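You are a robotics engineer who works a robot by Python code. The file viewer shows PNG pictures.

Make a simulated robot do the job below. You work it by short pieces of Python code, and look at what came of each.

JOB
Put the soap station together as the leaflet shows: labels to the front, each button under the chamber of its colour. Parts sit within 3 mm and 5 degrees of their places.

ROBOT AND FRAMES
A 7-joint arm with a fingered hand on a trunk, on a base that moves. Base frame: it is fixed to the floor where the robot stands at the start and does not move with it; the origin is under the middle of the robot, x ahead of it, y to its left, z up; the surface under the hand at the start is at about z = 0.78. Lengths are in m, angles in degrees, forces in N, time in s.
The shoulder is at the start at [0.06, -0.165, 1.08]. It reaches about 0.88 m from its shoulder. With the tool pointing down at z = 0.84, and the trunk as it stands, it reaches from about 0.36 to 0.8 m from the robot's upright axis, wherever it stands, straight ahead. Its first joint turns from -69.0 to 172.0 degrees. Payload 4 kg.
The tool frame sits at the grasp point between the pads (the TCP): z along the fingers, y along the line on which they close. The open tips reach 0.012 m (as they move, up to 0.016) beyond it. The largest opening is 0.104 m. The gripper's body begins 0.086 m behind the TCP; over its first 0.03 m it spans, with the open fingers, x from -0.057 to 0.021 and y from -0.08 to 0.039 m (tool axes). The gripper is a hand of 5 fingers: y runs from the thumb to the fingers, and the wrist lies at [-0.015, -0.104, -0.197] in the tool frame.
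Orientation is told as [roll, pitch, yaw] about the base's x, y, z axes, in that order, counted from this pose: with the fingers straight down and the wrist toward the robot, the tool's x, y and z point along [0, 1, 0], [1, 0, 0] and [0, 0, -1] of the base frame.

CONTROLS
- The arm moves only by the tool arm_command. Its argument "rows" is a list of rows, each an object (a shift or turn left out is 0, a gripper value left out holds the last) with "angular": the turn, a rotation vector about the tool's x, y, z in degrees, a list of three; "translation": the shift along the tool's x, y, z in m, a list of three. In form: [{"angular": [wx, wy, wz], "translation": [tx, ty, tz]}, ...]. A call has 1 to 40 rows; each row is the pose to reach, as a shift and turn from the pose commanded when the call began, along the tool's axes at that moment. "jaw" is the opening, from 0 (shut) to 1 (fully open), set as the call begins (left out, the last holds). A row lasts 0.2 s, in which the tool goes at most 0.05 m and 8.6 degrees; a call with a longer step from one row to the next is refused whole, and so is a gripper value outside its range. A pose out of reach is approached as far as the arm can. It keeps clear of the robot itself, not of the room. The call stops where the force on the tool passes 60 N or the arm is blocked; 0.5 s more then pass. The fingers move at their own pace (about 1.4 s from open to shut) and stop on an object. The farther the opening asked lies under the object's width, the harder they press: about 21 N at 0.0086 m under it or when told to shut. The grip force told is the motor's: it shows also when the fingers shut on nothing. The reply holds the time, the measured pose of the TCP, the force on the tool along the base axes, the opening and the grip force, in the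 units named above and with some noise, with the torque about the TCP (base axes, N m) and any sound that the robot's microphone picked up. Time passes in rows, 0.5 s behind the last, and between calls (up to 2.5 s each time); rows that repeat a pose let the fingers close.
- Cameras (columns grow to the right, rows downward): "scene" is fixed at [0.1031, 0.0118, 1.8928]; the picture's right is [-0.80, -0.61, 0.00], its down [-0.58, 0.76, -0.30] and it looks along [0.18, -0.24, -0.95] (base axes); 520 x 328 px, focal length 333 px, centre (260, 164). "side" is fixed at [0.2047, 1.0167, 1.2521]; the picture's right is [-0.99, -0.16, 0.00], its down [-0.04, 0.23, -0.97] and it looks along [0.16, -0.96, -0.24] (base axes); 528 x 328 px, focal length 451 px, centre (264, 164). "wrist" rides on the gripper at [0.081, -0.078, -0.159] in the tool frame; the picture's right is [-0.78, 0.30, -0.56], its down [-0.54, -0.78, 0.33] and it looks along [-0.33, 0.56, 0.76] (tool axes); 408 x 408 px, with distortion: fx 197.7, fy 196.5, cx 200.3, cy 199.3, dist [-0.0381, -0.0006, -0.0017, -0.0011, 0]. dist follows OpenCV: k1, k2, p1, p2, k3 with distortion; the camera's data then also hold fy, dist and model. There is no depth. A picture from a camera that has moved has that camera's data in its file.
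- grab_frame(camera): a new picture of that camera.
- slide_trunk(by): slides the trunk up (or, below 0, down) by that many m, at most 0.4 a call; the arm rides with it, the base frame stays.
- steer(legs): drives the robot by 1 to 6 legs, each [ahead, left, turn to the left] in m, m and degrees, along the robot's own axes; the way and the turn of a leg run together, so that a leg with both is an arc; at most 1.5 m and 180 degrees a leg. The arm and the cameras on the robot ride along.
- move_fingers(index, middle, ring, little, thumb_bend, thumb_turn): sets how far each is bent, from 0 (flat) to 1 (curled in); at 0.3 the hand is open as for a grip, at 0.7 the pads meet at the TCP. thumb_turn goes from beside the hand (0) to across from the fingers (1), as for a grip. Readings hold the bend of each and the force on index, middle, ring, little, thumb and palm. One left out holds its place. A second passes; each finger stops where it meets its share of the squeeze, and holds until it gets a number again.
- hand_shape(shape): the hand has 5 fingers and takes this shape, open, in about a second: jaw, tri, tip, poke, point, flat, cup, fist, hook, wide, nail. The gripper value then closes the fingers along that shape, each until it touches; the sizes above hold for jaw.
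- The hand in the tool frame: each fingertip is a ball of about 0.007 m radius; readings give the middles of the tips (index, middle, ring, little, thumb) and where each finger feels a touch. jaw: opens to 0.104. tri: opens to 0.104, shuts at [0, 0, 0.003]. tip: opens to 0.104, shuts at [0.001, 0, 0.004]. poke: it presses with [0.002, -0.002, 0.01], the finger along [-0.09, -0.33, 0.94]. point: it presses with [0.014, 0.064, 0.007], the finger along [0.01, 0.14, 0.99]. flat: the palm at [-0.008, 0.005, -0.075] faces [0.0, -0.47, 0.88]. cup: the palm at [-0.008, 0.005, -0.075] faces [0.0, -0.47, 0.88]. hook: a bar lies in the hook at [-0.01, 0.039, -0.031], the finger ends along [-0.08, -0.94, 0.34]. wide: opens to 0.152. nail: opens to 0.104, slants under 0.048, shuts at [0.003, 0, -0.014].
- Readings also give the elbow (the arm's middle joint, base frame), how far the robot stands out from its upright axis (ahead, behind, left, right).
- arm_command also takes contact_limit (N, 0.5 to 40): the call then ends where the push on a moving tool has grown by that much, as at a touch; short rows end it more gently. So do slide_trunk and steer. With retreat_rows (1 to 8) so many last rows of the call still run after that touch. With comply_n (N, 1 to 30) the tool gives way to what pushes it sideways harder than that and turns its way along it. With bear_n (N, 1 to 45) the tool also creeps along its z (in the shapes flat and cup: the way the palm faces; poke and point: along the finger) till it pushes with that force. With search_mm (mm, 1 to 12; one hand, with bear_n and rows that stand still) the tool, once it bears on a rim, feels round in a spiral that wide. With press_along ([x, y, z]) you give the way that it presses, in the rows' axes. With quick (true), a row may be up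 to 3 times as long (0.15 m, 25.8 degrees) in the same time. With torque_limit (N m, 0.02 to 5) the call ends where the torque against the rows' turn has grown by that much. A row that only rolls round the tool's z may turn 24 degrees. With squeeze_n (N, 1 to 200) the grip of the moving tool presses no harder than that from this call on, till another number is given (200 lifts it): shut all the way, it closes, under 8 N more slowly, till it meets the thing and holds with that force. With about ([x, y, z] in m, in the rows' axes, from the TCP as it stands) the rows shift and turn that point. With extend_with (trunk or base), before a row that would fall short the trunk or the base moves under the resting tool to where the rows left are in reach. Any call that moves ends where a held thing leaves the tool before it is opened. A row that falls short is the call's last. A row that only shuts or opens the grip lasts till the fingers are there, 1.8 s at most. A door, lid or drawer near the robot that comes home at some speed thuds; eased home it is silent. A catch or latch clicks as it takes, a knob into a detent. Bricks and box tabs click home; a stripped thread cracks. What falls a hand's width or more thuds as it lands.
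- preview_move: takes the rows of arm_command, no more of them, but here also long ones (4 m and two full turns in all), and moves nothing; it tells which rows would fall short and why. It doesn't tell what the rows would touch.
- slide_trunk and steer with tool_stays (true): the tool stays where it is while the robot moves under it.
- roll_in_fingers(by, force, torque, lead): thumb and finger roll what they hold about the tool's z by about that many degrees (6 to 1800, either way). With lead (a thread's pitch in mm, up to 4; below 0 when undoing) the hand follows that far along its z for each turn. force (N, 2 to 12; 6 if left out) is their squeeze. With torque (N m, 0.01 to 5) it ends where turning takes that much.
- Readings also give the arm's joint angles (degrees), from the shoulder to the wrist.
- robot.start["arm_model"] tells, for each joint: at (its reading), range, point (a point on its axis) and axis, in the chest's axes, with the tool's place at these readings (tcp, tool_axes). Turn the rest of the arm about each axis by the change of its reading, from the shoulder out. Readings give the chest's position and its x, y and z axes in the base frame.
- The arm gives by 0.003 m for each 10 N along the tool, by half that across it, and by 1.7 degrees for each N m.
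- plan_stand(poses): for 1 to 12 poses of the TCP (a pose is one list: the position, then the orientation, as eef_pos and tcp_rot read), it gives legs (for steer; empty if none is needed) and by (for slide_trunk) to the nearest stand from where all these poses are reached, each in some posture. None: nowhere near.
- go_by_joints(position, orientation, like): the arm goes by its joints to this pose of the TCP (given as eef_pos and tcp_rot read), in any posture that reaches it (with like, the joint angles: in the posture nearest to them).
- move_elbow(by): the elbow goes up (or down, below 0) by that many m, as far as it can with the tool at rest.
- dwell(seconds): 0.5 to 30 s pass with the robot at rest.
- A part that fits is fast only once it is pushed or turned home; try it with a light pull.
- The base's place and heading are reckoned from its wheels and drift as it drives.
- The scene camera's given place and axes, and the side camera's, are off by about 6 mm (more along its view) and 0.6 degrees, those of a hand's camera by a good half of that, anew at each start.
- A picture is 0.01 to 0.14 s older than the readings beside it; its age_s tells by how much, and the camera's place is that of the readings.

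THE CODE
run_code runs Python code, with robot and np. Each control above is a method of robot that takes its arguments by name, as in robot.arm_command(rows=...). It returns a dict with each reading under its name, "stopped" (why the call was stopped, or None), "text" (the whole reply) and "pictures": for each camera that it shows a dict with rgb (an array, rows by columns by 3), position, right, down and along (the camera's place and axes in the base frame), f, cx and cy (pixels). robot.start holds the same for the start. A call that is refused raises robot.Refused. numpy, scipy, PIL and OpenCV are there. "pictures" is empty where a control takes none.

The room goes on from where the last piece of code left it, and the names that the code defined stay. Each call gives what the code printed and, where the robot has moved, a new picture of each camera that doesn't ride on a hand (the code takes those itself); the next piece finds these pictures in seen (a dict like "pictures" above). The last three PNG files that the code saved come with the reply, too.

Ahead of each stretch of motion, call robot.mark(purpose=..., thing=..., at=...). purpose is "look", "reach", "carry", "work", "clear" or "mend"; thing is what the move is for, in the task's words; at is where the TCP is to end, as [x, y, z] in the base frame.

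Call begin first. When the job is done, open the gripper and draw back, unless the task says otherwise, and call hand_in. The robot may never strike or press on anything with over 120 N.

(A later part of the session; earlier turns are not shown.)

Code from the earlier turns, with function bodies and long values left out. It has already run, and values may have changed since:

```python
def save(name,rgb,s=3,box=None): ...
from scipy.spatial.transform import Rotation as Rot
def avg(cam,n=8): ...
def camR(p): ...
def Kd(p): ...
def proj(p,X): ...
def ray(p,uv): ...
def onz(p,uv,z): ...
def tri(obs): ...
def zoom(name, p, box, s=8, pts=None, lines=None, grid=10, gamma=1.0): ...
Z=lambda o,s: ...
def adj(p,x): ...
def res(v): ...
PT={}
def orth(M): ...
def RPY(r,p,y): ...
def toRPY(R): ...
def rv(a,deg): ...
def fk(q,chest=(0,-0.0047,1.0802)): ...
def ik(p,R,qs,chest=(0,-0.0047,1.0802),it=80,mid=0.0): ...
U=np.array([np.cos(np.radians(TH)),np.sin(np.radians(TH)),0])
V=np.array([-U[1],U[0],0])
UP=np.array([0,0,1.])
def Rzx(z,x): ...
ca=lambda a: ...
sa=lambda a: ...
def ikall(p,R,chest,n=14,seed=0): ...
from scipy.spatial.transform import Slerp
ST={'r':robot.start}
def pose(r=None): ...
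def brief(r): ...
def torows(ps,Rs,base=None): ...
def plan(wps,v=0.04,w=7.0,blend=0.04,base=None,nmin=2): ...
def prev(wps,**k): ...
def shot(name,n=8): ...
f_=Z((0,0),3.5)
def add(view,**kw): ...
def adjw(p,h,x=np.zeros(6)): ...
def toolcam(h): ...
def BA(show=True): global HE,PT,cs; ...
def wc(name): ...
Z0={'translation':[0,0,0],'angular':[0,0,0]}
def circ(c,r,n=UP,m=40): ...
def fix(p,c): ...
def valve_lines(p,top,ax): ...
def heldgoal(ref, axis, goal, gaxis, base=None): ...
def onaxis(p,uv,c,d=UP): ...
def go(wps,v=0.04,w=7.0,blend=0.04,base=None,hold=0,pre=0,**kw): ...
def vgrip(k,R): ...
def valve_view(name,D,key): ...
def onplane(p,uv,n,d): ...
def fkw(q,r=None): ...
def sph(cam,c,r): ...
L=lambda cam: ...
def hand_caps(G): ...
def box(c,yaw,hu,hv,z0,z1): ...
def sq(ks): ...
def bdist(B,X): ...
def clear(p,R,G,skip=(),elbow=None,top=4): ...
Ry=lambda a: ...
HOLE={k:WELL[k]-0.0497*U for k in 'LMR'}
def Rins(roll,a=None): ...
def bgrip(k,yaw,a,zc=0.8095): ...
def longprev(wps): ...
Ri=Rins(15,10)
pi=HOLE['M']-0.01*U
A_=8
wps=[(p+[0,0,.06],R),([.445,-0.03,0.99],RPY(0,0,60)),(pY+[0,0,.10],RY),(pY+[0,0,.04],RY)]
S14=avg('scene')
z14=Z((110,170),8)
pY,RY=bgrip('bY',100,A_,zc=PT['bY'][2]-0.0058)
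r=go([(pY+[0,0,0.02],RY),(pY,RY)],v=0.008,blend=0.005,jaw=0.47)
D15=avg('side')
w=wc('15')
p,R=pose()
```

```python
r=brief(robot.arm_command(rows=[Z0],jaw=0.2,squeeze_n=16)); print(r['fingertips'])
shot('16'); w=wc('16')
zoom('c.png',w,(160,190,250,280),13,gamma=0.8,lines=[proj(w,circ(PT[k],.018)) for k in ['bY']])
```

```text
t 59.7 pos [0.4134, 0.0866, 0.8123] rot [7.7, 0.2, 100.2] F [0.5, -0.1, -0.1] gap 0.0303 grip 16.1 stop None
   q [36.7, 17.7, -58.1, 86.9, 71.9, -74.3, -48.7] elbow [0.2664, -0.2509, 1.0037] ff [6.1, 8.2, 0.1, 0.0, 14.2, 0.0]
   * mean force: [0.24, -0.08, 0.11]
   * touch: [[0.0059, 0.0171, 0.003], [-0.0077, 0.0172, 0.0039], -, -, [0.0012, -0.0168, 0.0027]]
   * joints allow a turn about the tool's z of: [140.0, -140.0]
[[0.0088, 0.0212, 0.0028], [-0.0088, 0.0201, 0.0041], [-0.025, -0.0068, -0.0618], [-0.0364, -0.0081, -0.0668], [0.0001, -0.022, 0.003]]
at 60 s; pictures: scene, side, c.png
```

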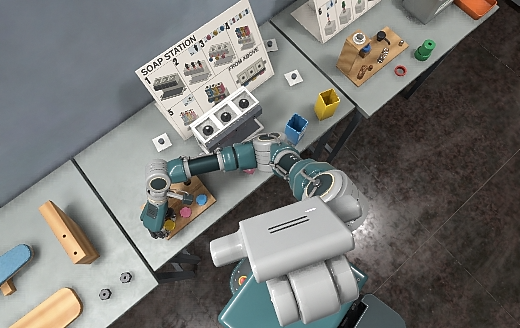

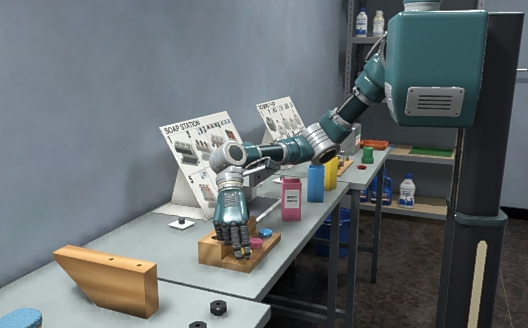

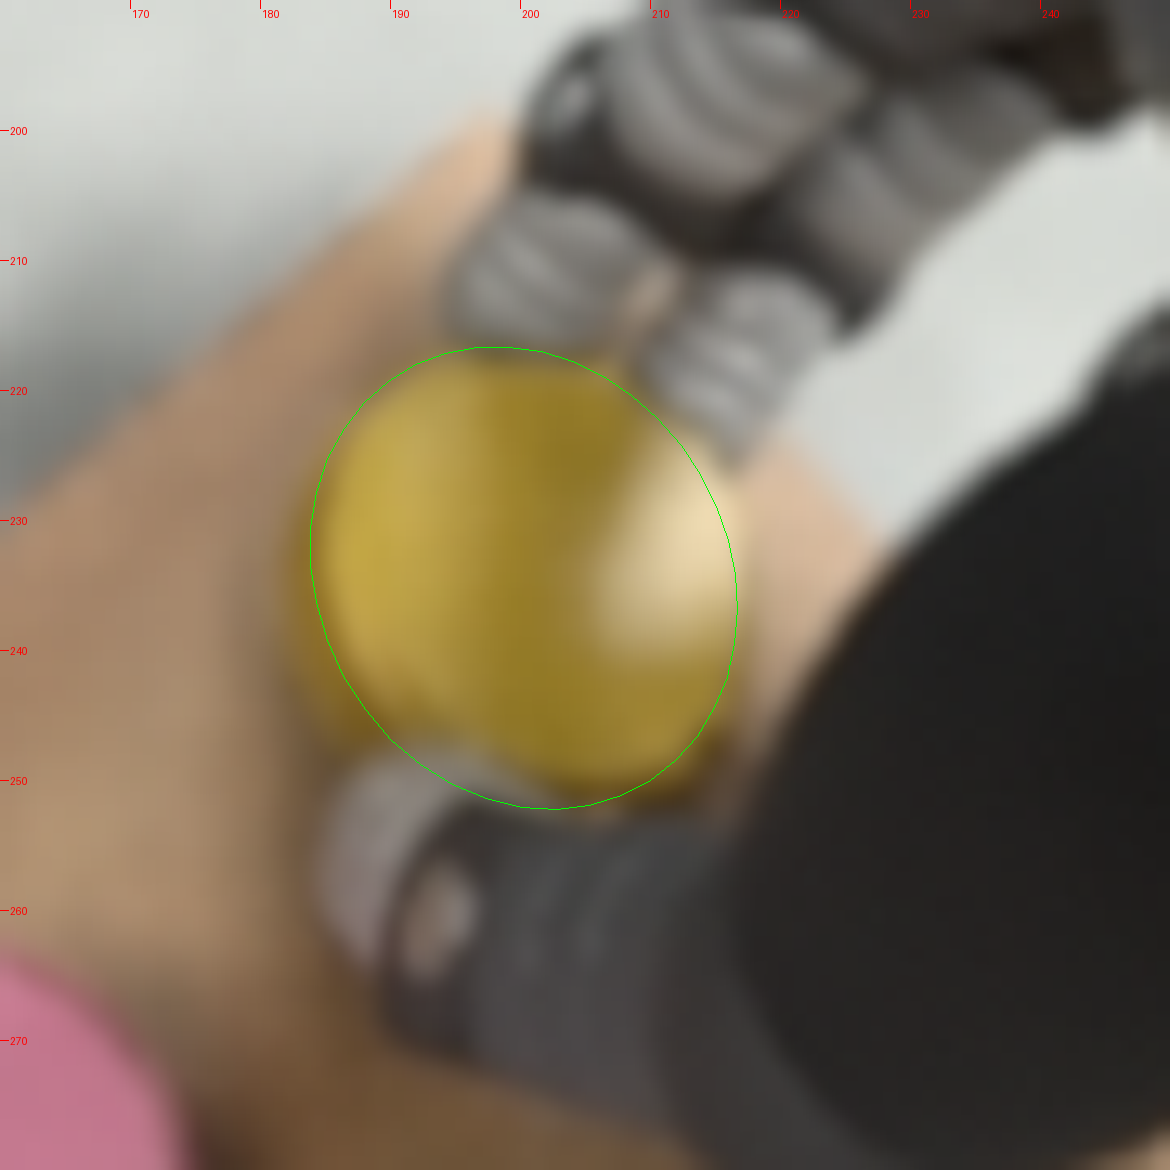

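```python
p,R=pose(); BF=R.T@(PT['bY']-p); BAX=R.T@(-UP); print(BF,BAX)
def inspose(key,roll,du,dh=0,dv=0,BF=None,BAX=None):
    BF=globals()['BF'] if BF is None else BF; BAX=globals()['BAX'] if BAX is None else BAX
    R=Rins(roll); ax=R@BAX; c=np.cross(ax,U); s=np.linalg.norm(c)
    if s>1e-9: R=rv(c,np.degrees(np.arcsin(s)))@R
    return HOLE[key]+du*U+dh*UP+dv*V-R@BF,R
def pathcheck(wps,G,skip=(),every=1,**k):
    ps,Rs=plan(wps,**k); q=np.array(ST['r']['joint angles'],float); ch=ST['r']['chest position']
    for i,(p,R) in enumerate(zip(ps,Rs)):
        q,e,el=ik(p,R,q,ch,mid=0.02)
        if i%every==0 or i==len(ps)-1: print(i,np.round(p,3),np.round(q),round(e,3),np.round(el,2),clear(p,R,G,skip=skip,elbow=el,top=2))
for k in 'LMR': HOLE[k]=PT['wM']*0+np.mean([PT['hL'],PT['hM'],PT['hR']],0)+{'L':1,'M':0,'R':-1}[k]*0.072*V; HOLE[k][2]=0.9135
print(HOLE)
ph,Rh=inspose('M',12,-0.052,0.022)
Rm=Slerp([0,1],Rot.from_matrix([R,Rh]))([0.55]).as_matrix()[0]
wps=[(p+[0,0,0.07],R),([0.385,-0.06,0.975],Rm),(ph+[0,0,0.02]+0.05*V,Rh),(ph,Rh)]
pathcheck(wps,0.036,skip=('bY',),blend=[0.03,0.06,0.03])
prev(wps,blend=[0.03,0.06,0.03])
```

```text
[ 0.0007  0.0028 -0.0017] [-0.134   0.0035  0.991 ]
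{'L': array([ 0.4304, -0.1987,  0.9135]), 'M': array([ 0.4147, -0.269 ,  0.9135]), 'R': array([ 0.399 , -0.3393,  0.9135])}
0 [0.413 0.087 0.827] [ 38.  19. -59.  89.  74. -74. -47.] 0.0 [ 0.27 -0.26  1.01] [(13.7, 'th2', 'step'), (14.7, 'th1', 'step')]
1 [0.413 0.086 0.858] [ 41.  20. -60.  93.  76. -76. -43.] 0.0 [ 0.28 -0.27  1.02] [(24.2, 'th1', 'step'), (32.9, 'th2', 'step')]
2 [0.411 0.075 0.887] [ 43.  24. -60.  99.  77. -76. -40.] 0.0 [ 0.29 -0.28  1.04] [(44.4, 'th1', 'step'), (50.6, 'mid1', 'step')]
3 [0.409 0.063 0.897] [ 43.  29. -61. 107.  72. -72. -36.] 0.0 [ 0.28 -0.31  1.04] [(54.0, 'th1', 'step'), (58.5, 'mid1', 'step')]
4 [0.405 0.044 0.909] [ 42.  34. -61. 114.  67. -69. -33.] 0.0 [ 0.26 -0.34  1.05] [(64.7, 'th1', 'step'), (68.3, 'mid1', 'step')]
5 [0.402 0.026 0.921] [ 40.  39. -60. 122.  61. -65. -30.] 0.0 [ 0.25 -0.36  1.06] [(75.6, 'th1', 'step'), (79.0, 'mid1', 'step')]
6 [0.398 0.007 0.932] [ 38.  44. -60. 128.  54. -62. -28.] 0.0 [ 0.23 -0.39  1.07] [(86.7, 'th1', 'step'), (90.5, 'mid1', 'step')]
7 [ 0.394 -0.011  0.944] [ 35.  49. -59. 134.  47. -59. -25.] 0.0 [ 0.21 -0.41  1.07] [(97.9, 'th1', 'step'), (100.8, 'idx1', 'step')]
8 [ 0.391 -0.03   0.954] [ 31.  54. -57. 139.  38. -55. -23.] 0.0 [ 0.18 -0.43  1.08] [(107.4, 'th1', 'step'), (108.6, 'idx1', 'step')]
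9 [ 0.388 -0.048  0.961] [ 25.  59. -55. 143.  29. -51. -20.] 0.0 [ 0.15 -0.44  1.09] [(97.7, 'th1', 'fascia'), (101.3, 'th2', 'fascia')]
10 [ 0.386 -0.069  0.966] [ 18.  64. -53. 144.  17. -43. -16.] 0.006 [ 0.12 -0.46  1.11] [(84.1, 'th1', 'fascia'), (91.4, 'th1', 'house')]
11 [ 0.383 -0.092  0.969] [ 11.  70. -52. 144.  -1. -35.  -5.] 0.01 [ 0.1  -0.48  1.14] [(70.7, 'th1', 'fascia'), (78.4, 'th1', 'house')]
12 [ 0.382 -0.115  0.968] [ -1.  74. -47. 144. -25. -31.  11.] 0.005 [ 0.07 -0.49  1.15] [(60.7, 'th1', 'fascia'), (69.1, 'th1', 'house')]
13 [ 0.38  -0.139  0.965] [-13.  77. -41. 142. -50. -31.  29.] 0.0 [ 0.06 -0.49  1.17] [(55.4, 'th1', 'fascia'), (64.5, 'th1', 'house')]
14 [ 0.379 -0.162  0.962] [-21.  78. -38. 139. -73. -36.  46.] 0.0 [ 0.05 -0.49  1.18] [(50.9, 'th1', 'fascia'), (54.9, 'th1', 'pink')]
15 [ 0.377 -0.186  0.959] [-23.  79. -41. 134. -88. -43.  57.] 0.0 [ 0.05 -0.49  1.18] [(46.4, 'th1', 'fascia'), (49.1, 'th1', 'pink')]
16 [ 0.376 -0.203  0.956] [-22.  77. -45. 129. -98. -50.  63.] 0.0 [ 0.04 -0.49  1.17] [(40.1, 'th3', 'pink'), (43.2, 'th1', 'fascia')]
17 [ 0.372 -0.231  0.947] [ -21.   81.  -48.  126. -102.  -56.   70.] 0.0 [ 0.05 -0.5   1.19] [(31.1, 'th3', 'pink'), (35.8, 'th2', 'pink')]
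18 [ 0.367 -0.251  0.939] [ -19.   83.  -52.  123. -104.  -59.   74.] 0.0 [ 0.06 -0.5   1.2 ] [(26.4, 'th3', 'pink'), (30.7, 'th2', 'pink')]
19 [ 0.365 -0.261  0.935] [ -17.   84.  -54.  121. -105.  -61.   76.] 0.0 [ 0.06 -0.5   1.21] [(27.2, 'idx1', 'pink'), (27.9, 'th3', 'pink')]
20 would fall short: row 11, 12, 13, 14, 15, 16 (row 11: joint 4 at its end (1 is at the shoulder); short by 0.01 m and 3.0 degrees; another posture of the arm reaches the last pose; with extend_with the robot looks for a place from which the rows are in reach)
fingertips at the last pose, as now bent (base frame): [[0.372, -0.238, 0.931], [0.375, -0.242, 0.948], [0.307, -0.26, 0.967], [0.302, -0.263, 0.978], [0.364, -0.281, 0.931]]
at 60 s; pictures: scene, side
```

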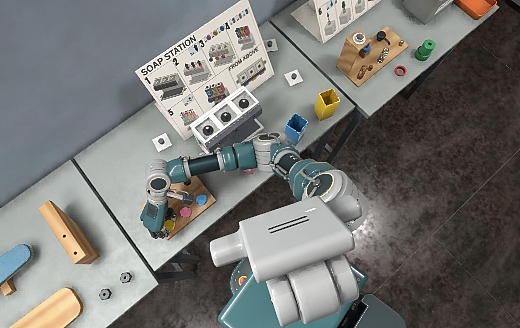

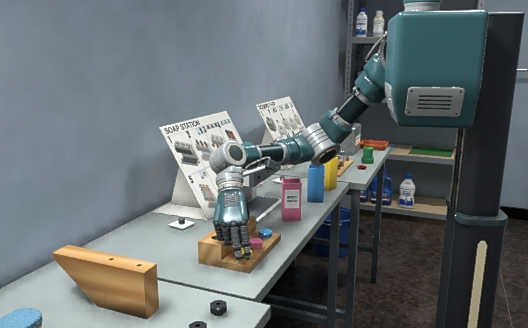

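```python
sl=Slerp([0,1],Rot.from_matrix([R,Rh])); Rf=lambda t:sl([t]).as_matrix()[0]
wps=[(p+[0,0,0.06],R),([0.395,0.0,0.915],Rf(0.55)),([0.385,-0.12,0.945],Rf(0.9)),(ph+[0,0,0.012]+0.04*V,Rh),(ph,Rh)]
pathcheck(wps,0.036,skip=('bY',),blend=[0.025,0.06,0.05,0.02])
r=prev(wps,blend=[0.025,0.06,0.05,0.02])
```

```text
0 [0.413 0.087 0.828] [ 38.  19. -59.  89.  74. -74. -47.] 0.0 [ 0.27 -0.26  1.01] [(13.8, 'th2', 'step'), (14.8, 'th1', 'step')]
1 [0.413 0.085 0.859] [ 41.  21. -59.  93.  76. -76. -43.] 0.0 [ 0.28 -0.27  1.02] [(24.7, 'th1', 'step'), (33.9, 'th2', 'step')]
2 [0.411 0.076 0.875] [ 42.  24. -60. 100.  74. -73. -40.] 0.0 [ 0.28 -0.29  1.03] [(35.7, 'th1', 'step'), (42.9, 'mid1', 'step')]
3 [0.409 0.068 0.881] [ 41.  28. -61. 107.  68. -69. -36.] 0.0 [ 0.27 -0.31  1.03] [(40.9, 'th1', 'step'), (46.5, 'mid1', 'step')]
4 [0.407 0.057 0.887] [ 39.  32. -62. 114.  60. -65. -33.] 0.0 [ 0.26 -0.33  1.04] [(45.8, 'th1', 'step'), (50.5, 'mid1', 'step')]
5 [0.405 0.045 0.893] [ 37.  36. -63. 120.  52. -62. -30.] 0.0 [ 0.24 -0.35  1.04] [(50.8, 'th1', 'step'), (55.2, 'mid1', 'step')]
6 [0.402 0.034 0.898] [ 34.  39. -62. 125.  43. -60. -27.] 0.0 [ 0.22 -0.36  1.04] [(55.7, 'th1', 'step'), (60.2, 'mid1', 'step')]
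7 [0.4   0.022 0.903] [ 30.  42. -62. 129.  33. -57. -24.] 0.0 [ 0.2  -0.38  1.04] [(60.3, 'th1', 'step'), (65.4, 'mid1', 'step')]
8 [0.398 0.01  0.908] [ 25.  44. -61. 133.  23. -54. -22.] 0.0 [ 0.18 -0.39  1.03] [(64.6, 'th1', 'step'), (68.9, 'idx1', 'step')]
9 [ 0.396 -0.004  0.913] [ 18.  47. -59. 136.  11. -51. -20.] 0.0 [ 0.15 -0.4   1.03] [(68.7, 'th1', 'step'), (71.3, 'idx1', 'step')]
10 [ 0.393 -0.025  0.92 ] [ 11.  50. -56. 138.   0. -46. -17.] 0.0 [ 0.12 -0.41  1.04] [(74.4, 'th1', 'step'), (75.5, 'idx1', 'step')]
11 [ 0.391 -0.048  0.927] [  3.  54. -52. 139. -13. -40. -12.] 0.0 [ 0.08 -0.43  1.05] [(79.6, 'th1', 'step'), (79.9, 'idx1', 'step')]
12 [ 0.389 -0.072  0.933] [ -8.  56. -45. 139. -28. -33.  -4.] 0.0 [ 0.05 -0.44  1.06] [(75.3, 'th1', 'fascia'), (82.3, 'th2', 'fascia')]
13 [ 0.387 -0.096  0.938] [-20.  55. -35. 137. -46. -27.   7.] 0.0 [ 0.01 -0.43  1.06] [(59.6, 'th1', 'fascia'), (72.6, 'th2', 'fascia')]
14 [ 0.385 -0.12   0.942] [-33.  49. -22. 135. -68. -18.  21.] 0.0 [-0.05 -0.41  1.06] [(50.1, 'th1', 'fascia'), (57.1, 'th2', 'pink')]
15 [ 0.381 -0.158  0.946] [ -42.   47.  -11.  133. -103.  -13.   55.] 0.0 [-0.08 -0.41  1.07] [(38.5, 'th2', 'pink'), (38.9, 'th1', 'pink')]
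16 [ 0.377 -0.197  0.947] [ -43.   63.  -16.  129. -108.  -33.   67.] 0.0 [-0.03 -0.46  1.13] [(32.7, 'th3', 'pink'), (36.2, 'th1', 'pink')]
17 [ 0.372 -0.23   0.944] [ -44.   72.  -20.  125. -109.  -45.   73.] 0.0 [-0.   -0.48  1.17] [(28.1, 'th3', 'pink'), (32.9, 'th2', 'pink')]
18 [ 0.367 -0.25   0.939] [ -42.   78.  -26.  123. -108.  -53.   76.] 0.0 [ 0.02 -0.49  1.19] [(25.4, 'th3', 'pink'), (29.7, 'th2', 'pink')]
19 [ 0.365 -0.261  0.935] [ -37.   81.  -32.  121. -108.  -57.   77.] 0.0 [ 0.04 -0.5   1.2 ] [(27.2, 'idx1', 'pink'), (27.9, 'th3', 'pink')]
20 every row is in reach
fingertips at the last pose, as now bent (base frame): [[0.372, -0.238, 0.931], [0.375, -0.242, 0.948], [0.307, -0.26, 0.967], [0.302, -0.263, 0.978], [0.364, -0.281, 0.931]]
at 60 s; pictures: scene, side
```

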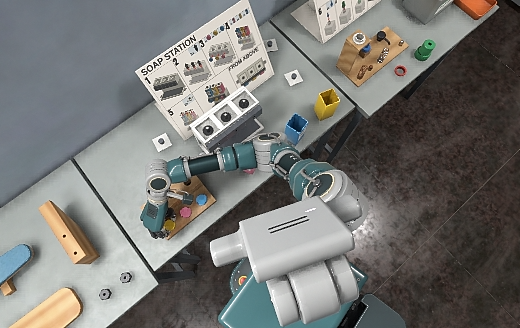

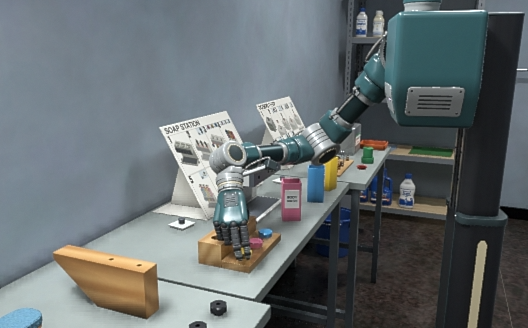

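```python
pf,Rfin=inspose('M',12,-0.012)
robot.mark(purpose='carry',thing='yellow button',at=pf.tolist())
r=go([(p+[0,0,0.06],R),([0.395,0.0,0.915],Rf(0.55)),([0.384,-0.13,0.945],Rf(0.93))],v=0.026,w=6.5,blend=[0.02,0.06]); print(r['fingertips'])
shot('17'); D17=avg('side'); S17=avg('scene'); w=wc('17')
zoom('a.png',D17,(235,135,375,215),10,gamma=0.8)
zoom('b.png',w,(0,0,408,408),3.5,grid=20,gamma=0.8,pts=proj(w,list(HOLE.values())))
```

```text
t 64.3 pos [0.3845, -0.1275, 0.9454] rot [-75.6, -10.2, 77.7] F [0.5, -0.5, -1.2] gap 0.0289 grip 15.5 stop None
   q [-38.5, 34.6, -11.4, 133.9, -46.1, -4.4, -8.6] elbow [-0.0997, -0.3549, 1.0274] ff [5.8, 8.5, 0.0, 0.1, 14.0, 0.0]
   * touch: [[0.007, 0.0176, 0.0022], [-0.0077, 0.0167, 0.0044], -, -, [0.0006, -0.0171, 0.0029]]
   * joints allow a turn about the tool's z of: [50.0, -40.0]
[[0.009, 0.0213, 0.0041], [-0.0088, 0.0201, 0.0041], [-0.0251, -0.0037, -0.0656], [-0.0371, -0.0056, -0.0707], [0.0001, -0.022, 0.003]]
at 64 s; pictures: scene, side, a.png, b.png
```

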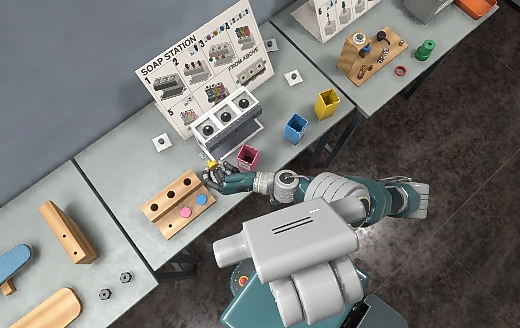

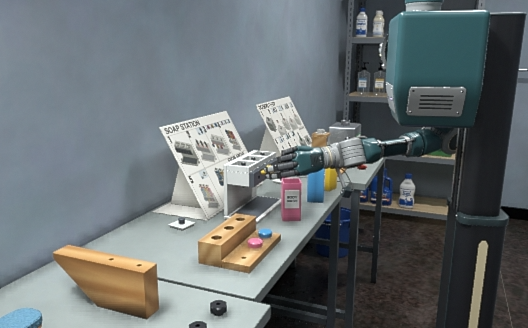

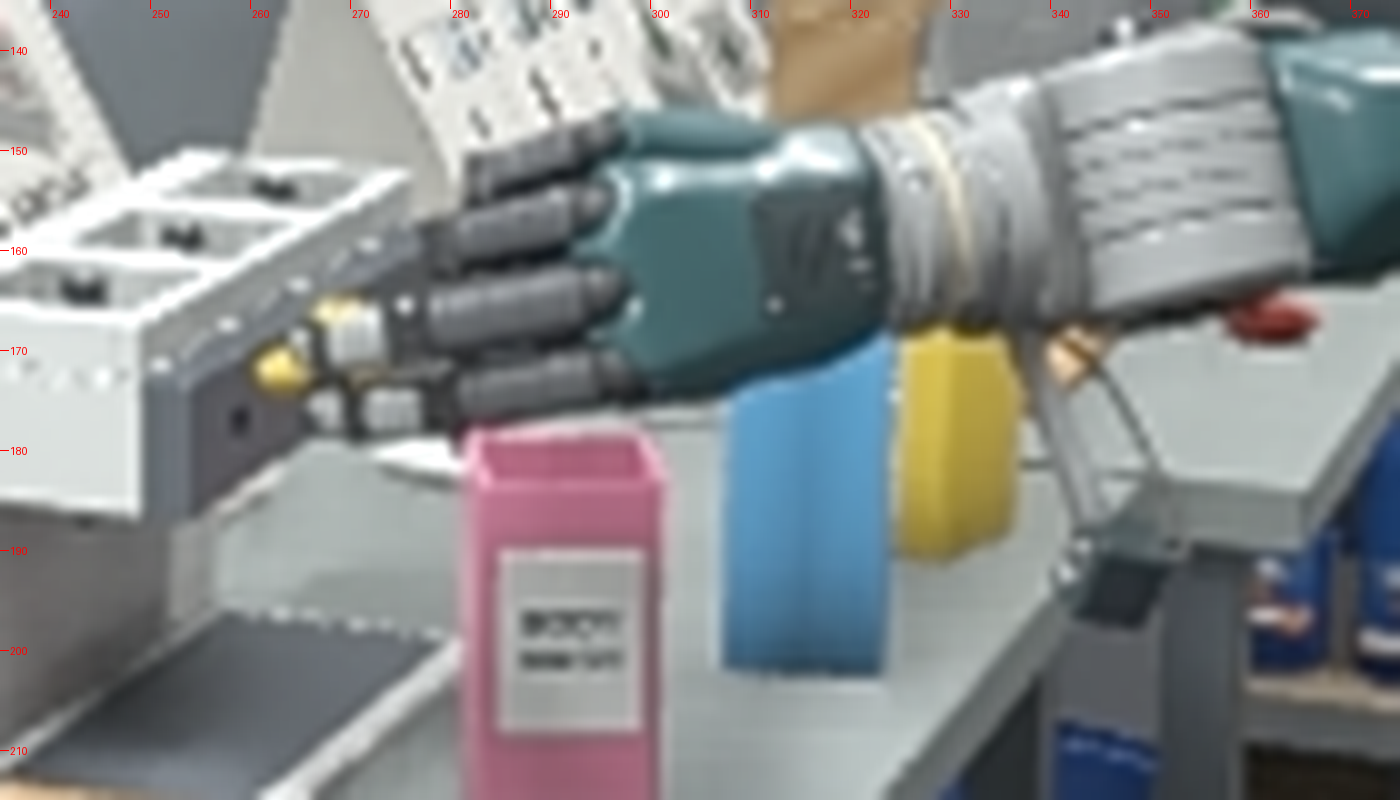

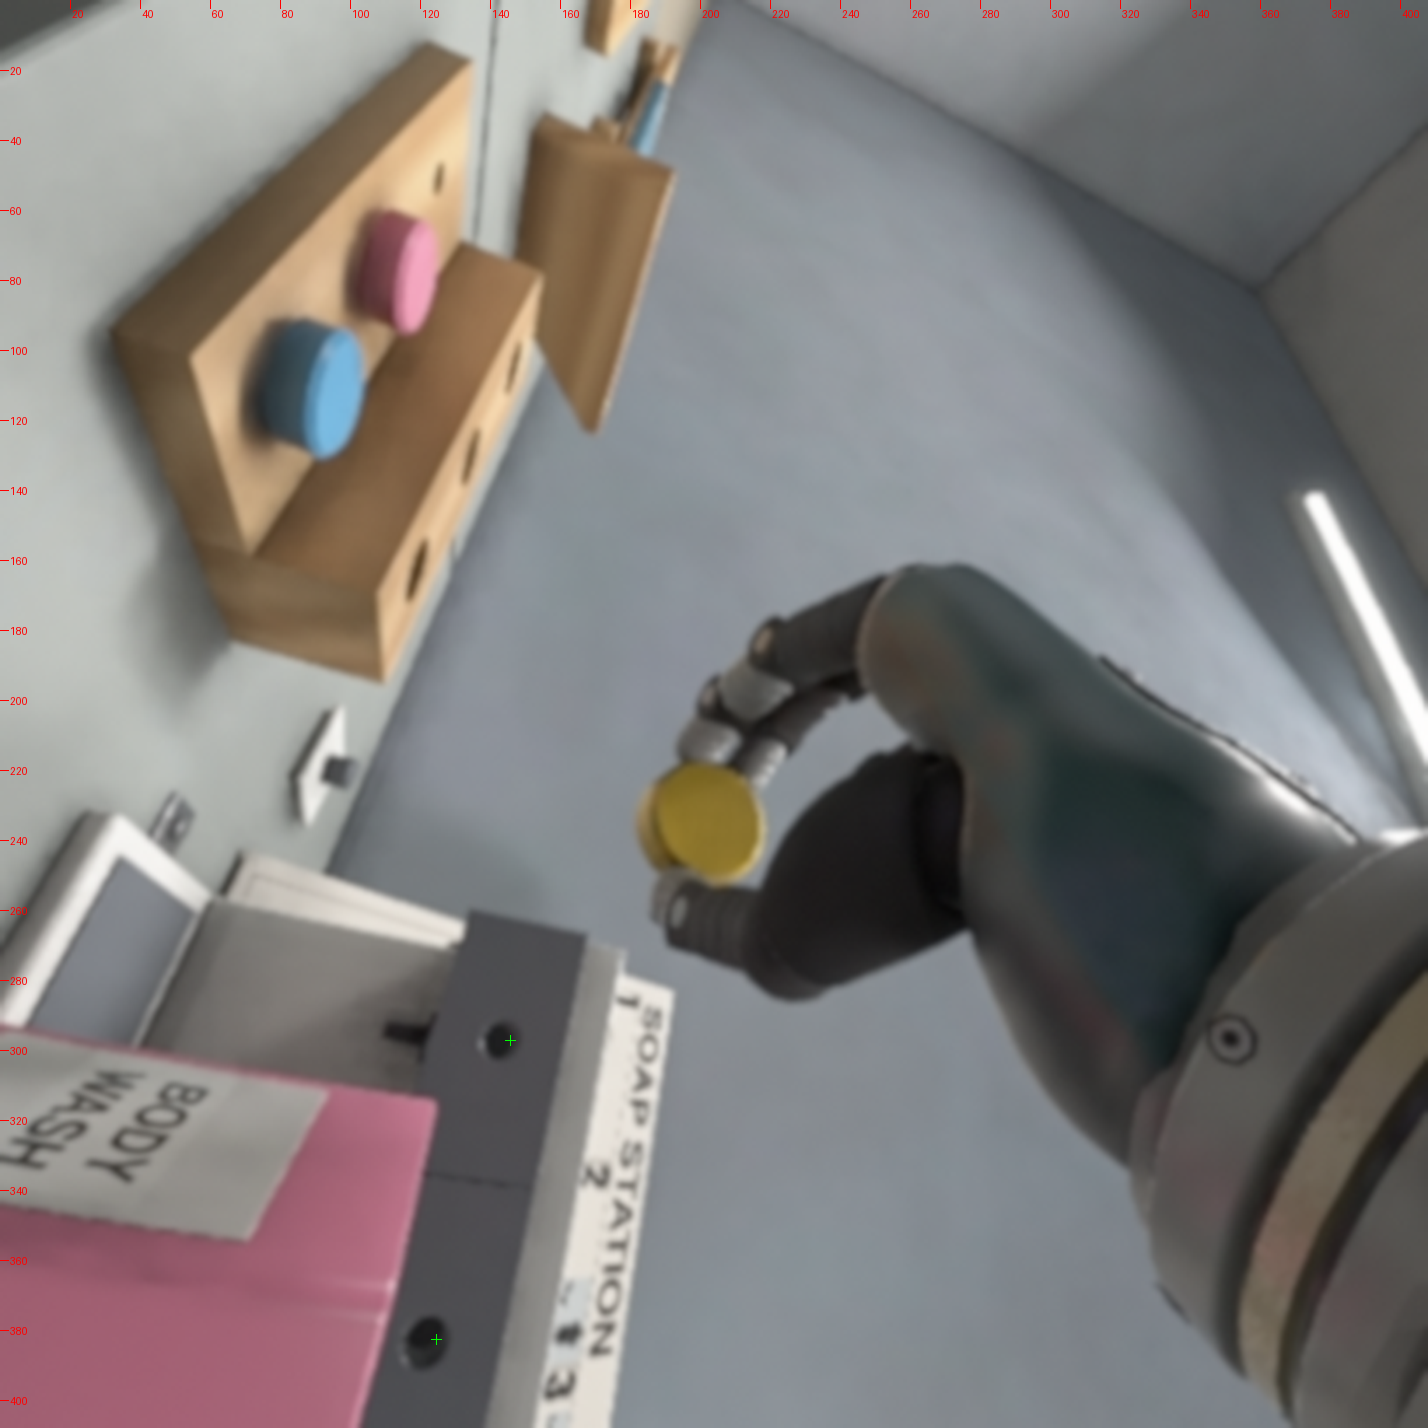

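```python
zoom('a.png',w,(90,200,230,408),7,gamma=0.6)
zoom('b.png',w,(20,5,170,205),7,gamma=0.9,pts=proj(w,[PT[k] for k in ['wd1','wd2','wd4','wd5','wd6','bB','bP']]))
zoom('c.png',S17,(190,145,240,195),20,gamma=0.8)
r=prev([(ph+[0,0,0.012]+0.04*V,Rh),(ph,Rh)],v=0.025,blend=0.02)
```

```text
8 every row is in reach
fingertips at the last pose, as now bent (base frame): [[0.373, -0.241, 0.931], [0.374, -0.245, 0.948], [0.302, -0.259, 0.967], [0.298, -0.263, 0.979], [0.364, -0.284, 0.931]]
at 64 s; pictures: scene, side, a.png, b.png, c.png
```

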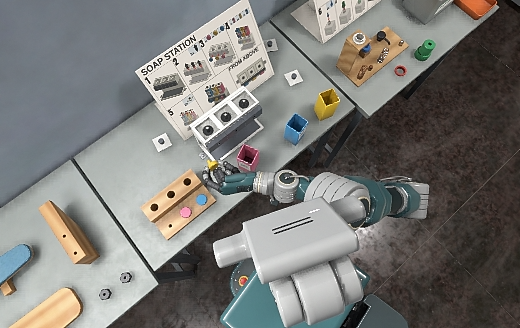

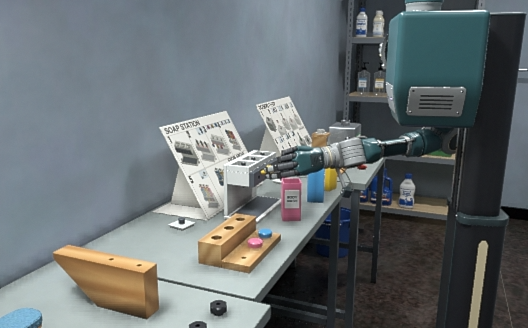

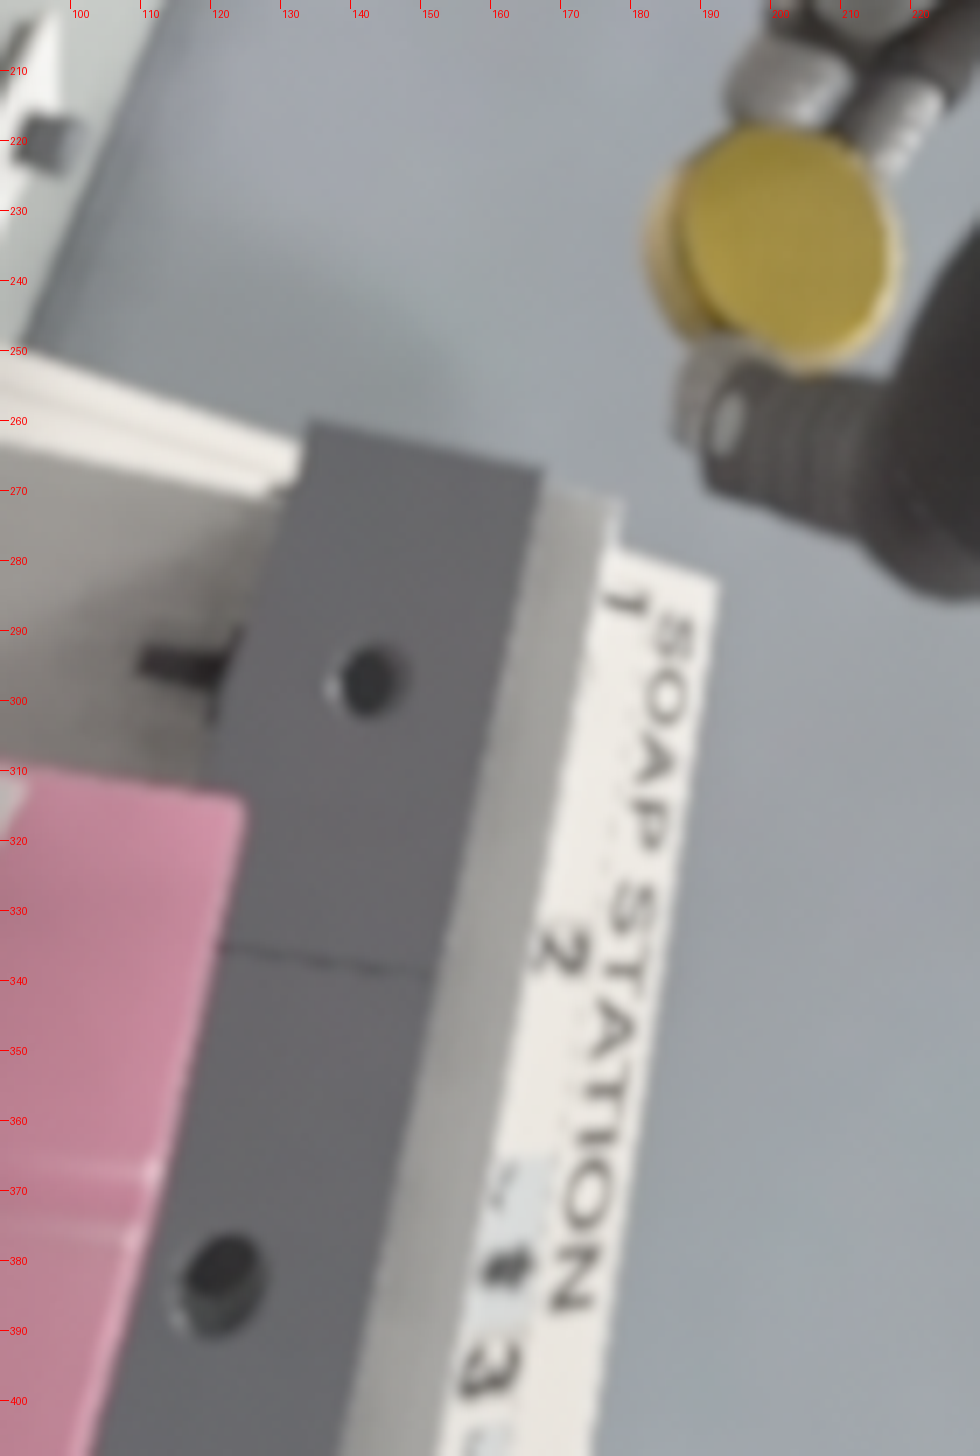

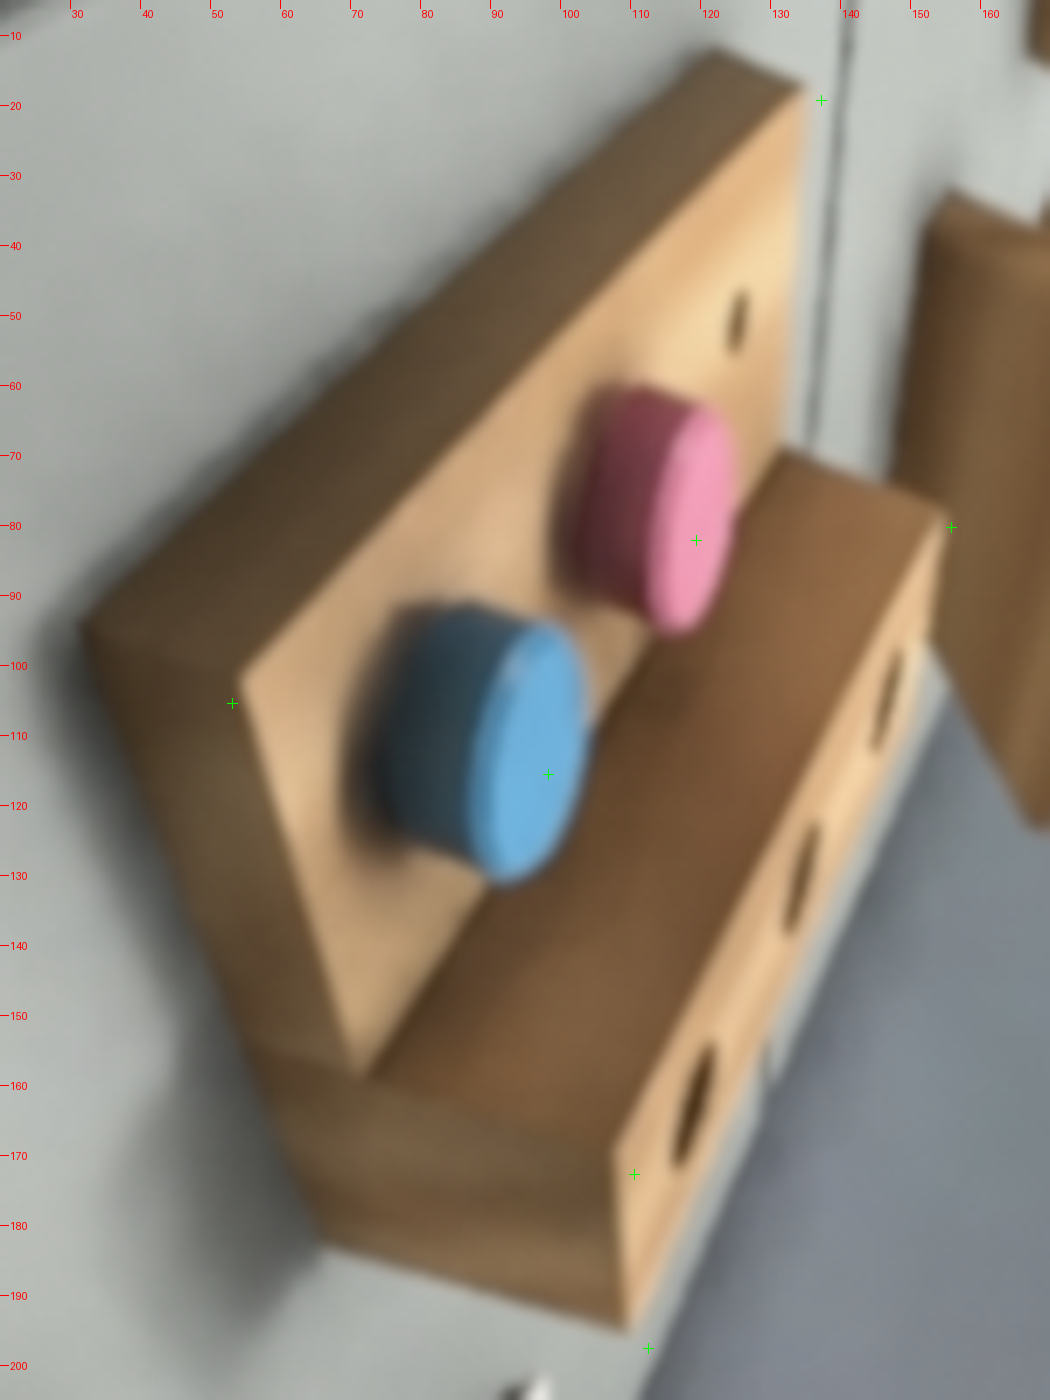

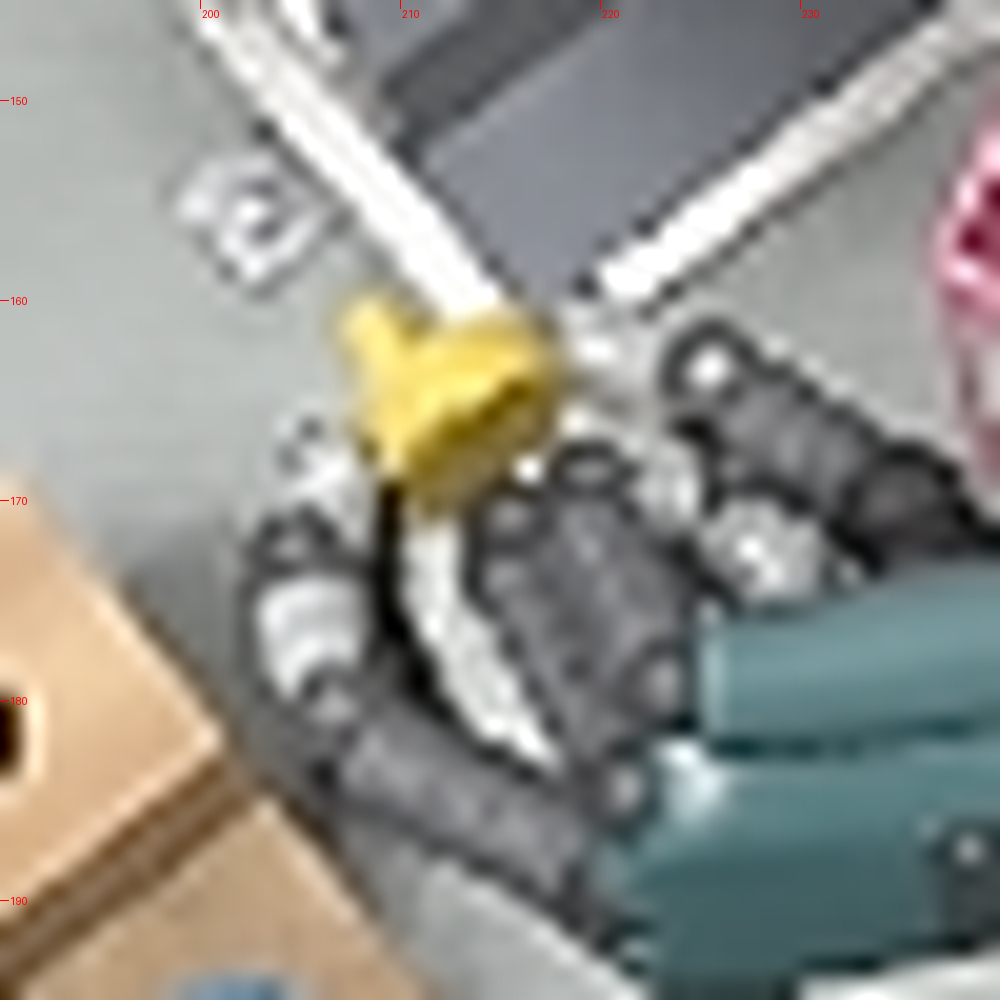

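```python
ph,Rh=inspose('M',12,-0.044,0.012)
r=go([(ph+[0,0,0.018]+0.045*V-0.004*U,Rh),(ph,Rh)],v=0.02,w=4,blend=0.025); print(r['fingertips'])
shot('18',12); D18=avg('side',12); S18=avg('scene',12); w=wc('18')
zoom('a.png',D18,(245,145,335,205),14,gamma=0.8)
zoom('b.png',w,(100,150,260,380),6,gamma=0.6,pts=proj(w,list(HOLE.values())))
zoom('c.png',S18,(215,110,285,170),16,gamma=0.8)
```

```text
t 66.7 pos [0.3722, -0.2639, 0.9269] rot [-82.7, -11.9, 77.5] F [0.2, 0.0, -0.7] gap 0.0293 grip 16.2 stop None
   q [-45.5, 22.8, 17.3, 119.5, -37.8, 30.7, -12.3] elbow [-0.1512, -0.3028, 1.0267] ff [7.3, 8.3, 0.0, 0.0, 14.3, 0.0]
   * touch: [[0.0056, 0.0163, 0.0025], [-0.0071, 0.0174, 0.0036], -, -, [0.0007, -0.0165, 0.0032]]
   * joints allow a turn about the tool's z of: [90.0, -60.0]
[[0.009, 0.0213, 0.0041], [-0.0085, 0.0206, 0.0046], [-0.0251, -0.0037, -0.0656], [-0.0371, -0.0056, -0.0707], [0.0001, -0.022, 0.003]]
at 67 s; pictures: scene, side, a.png, b.png, c.png
```

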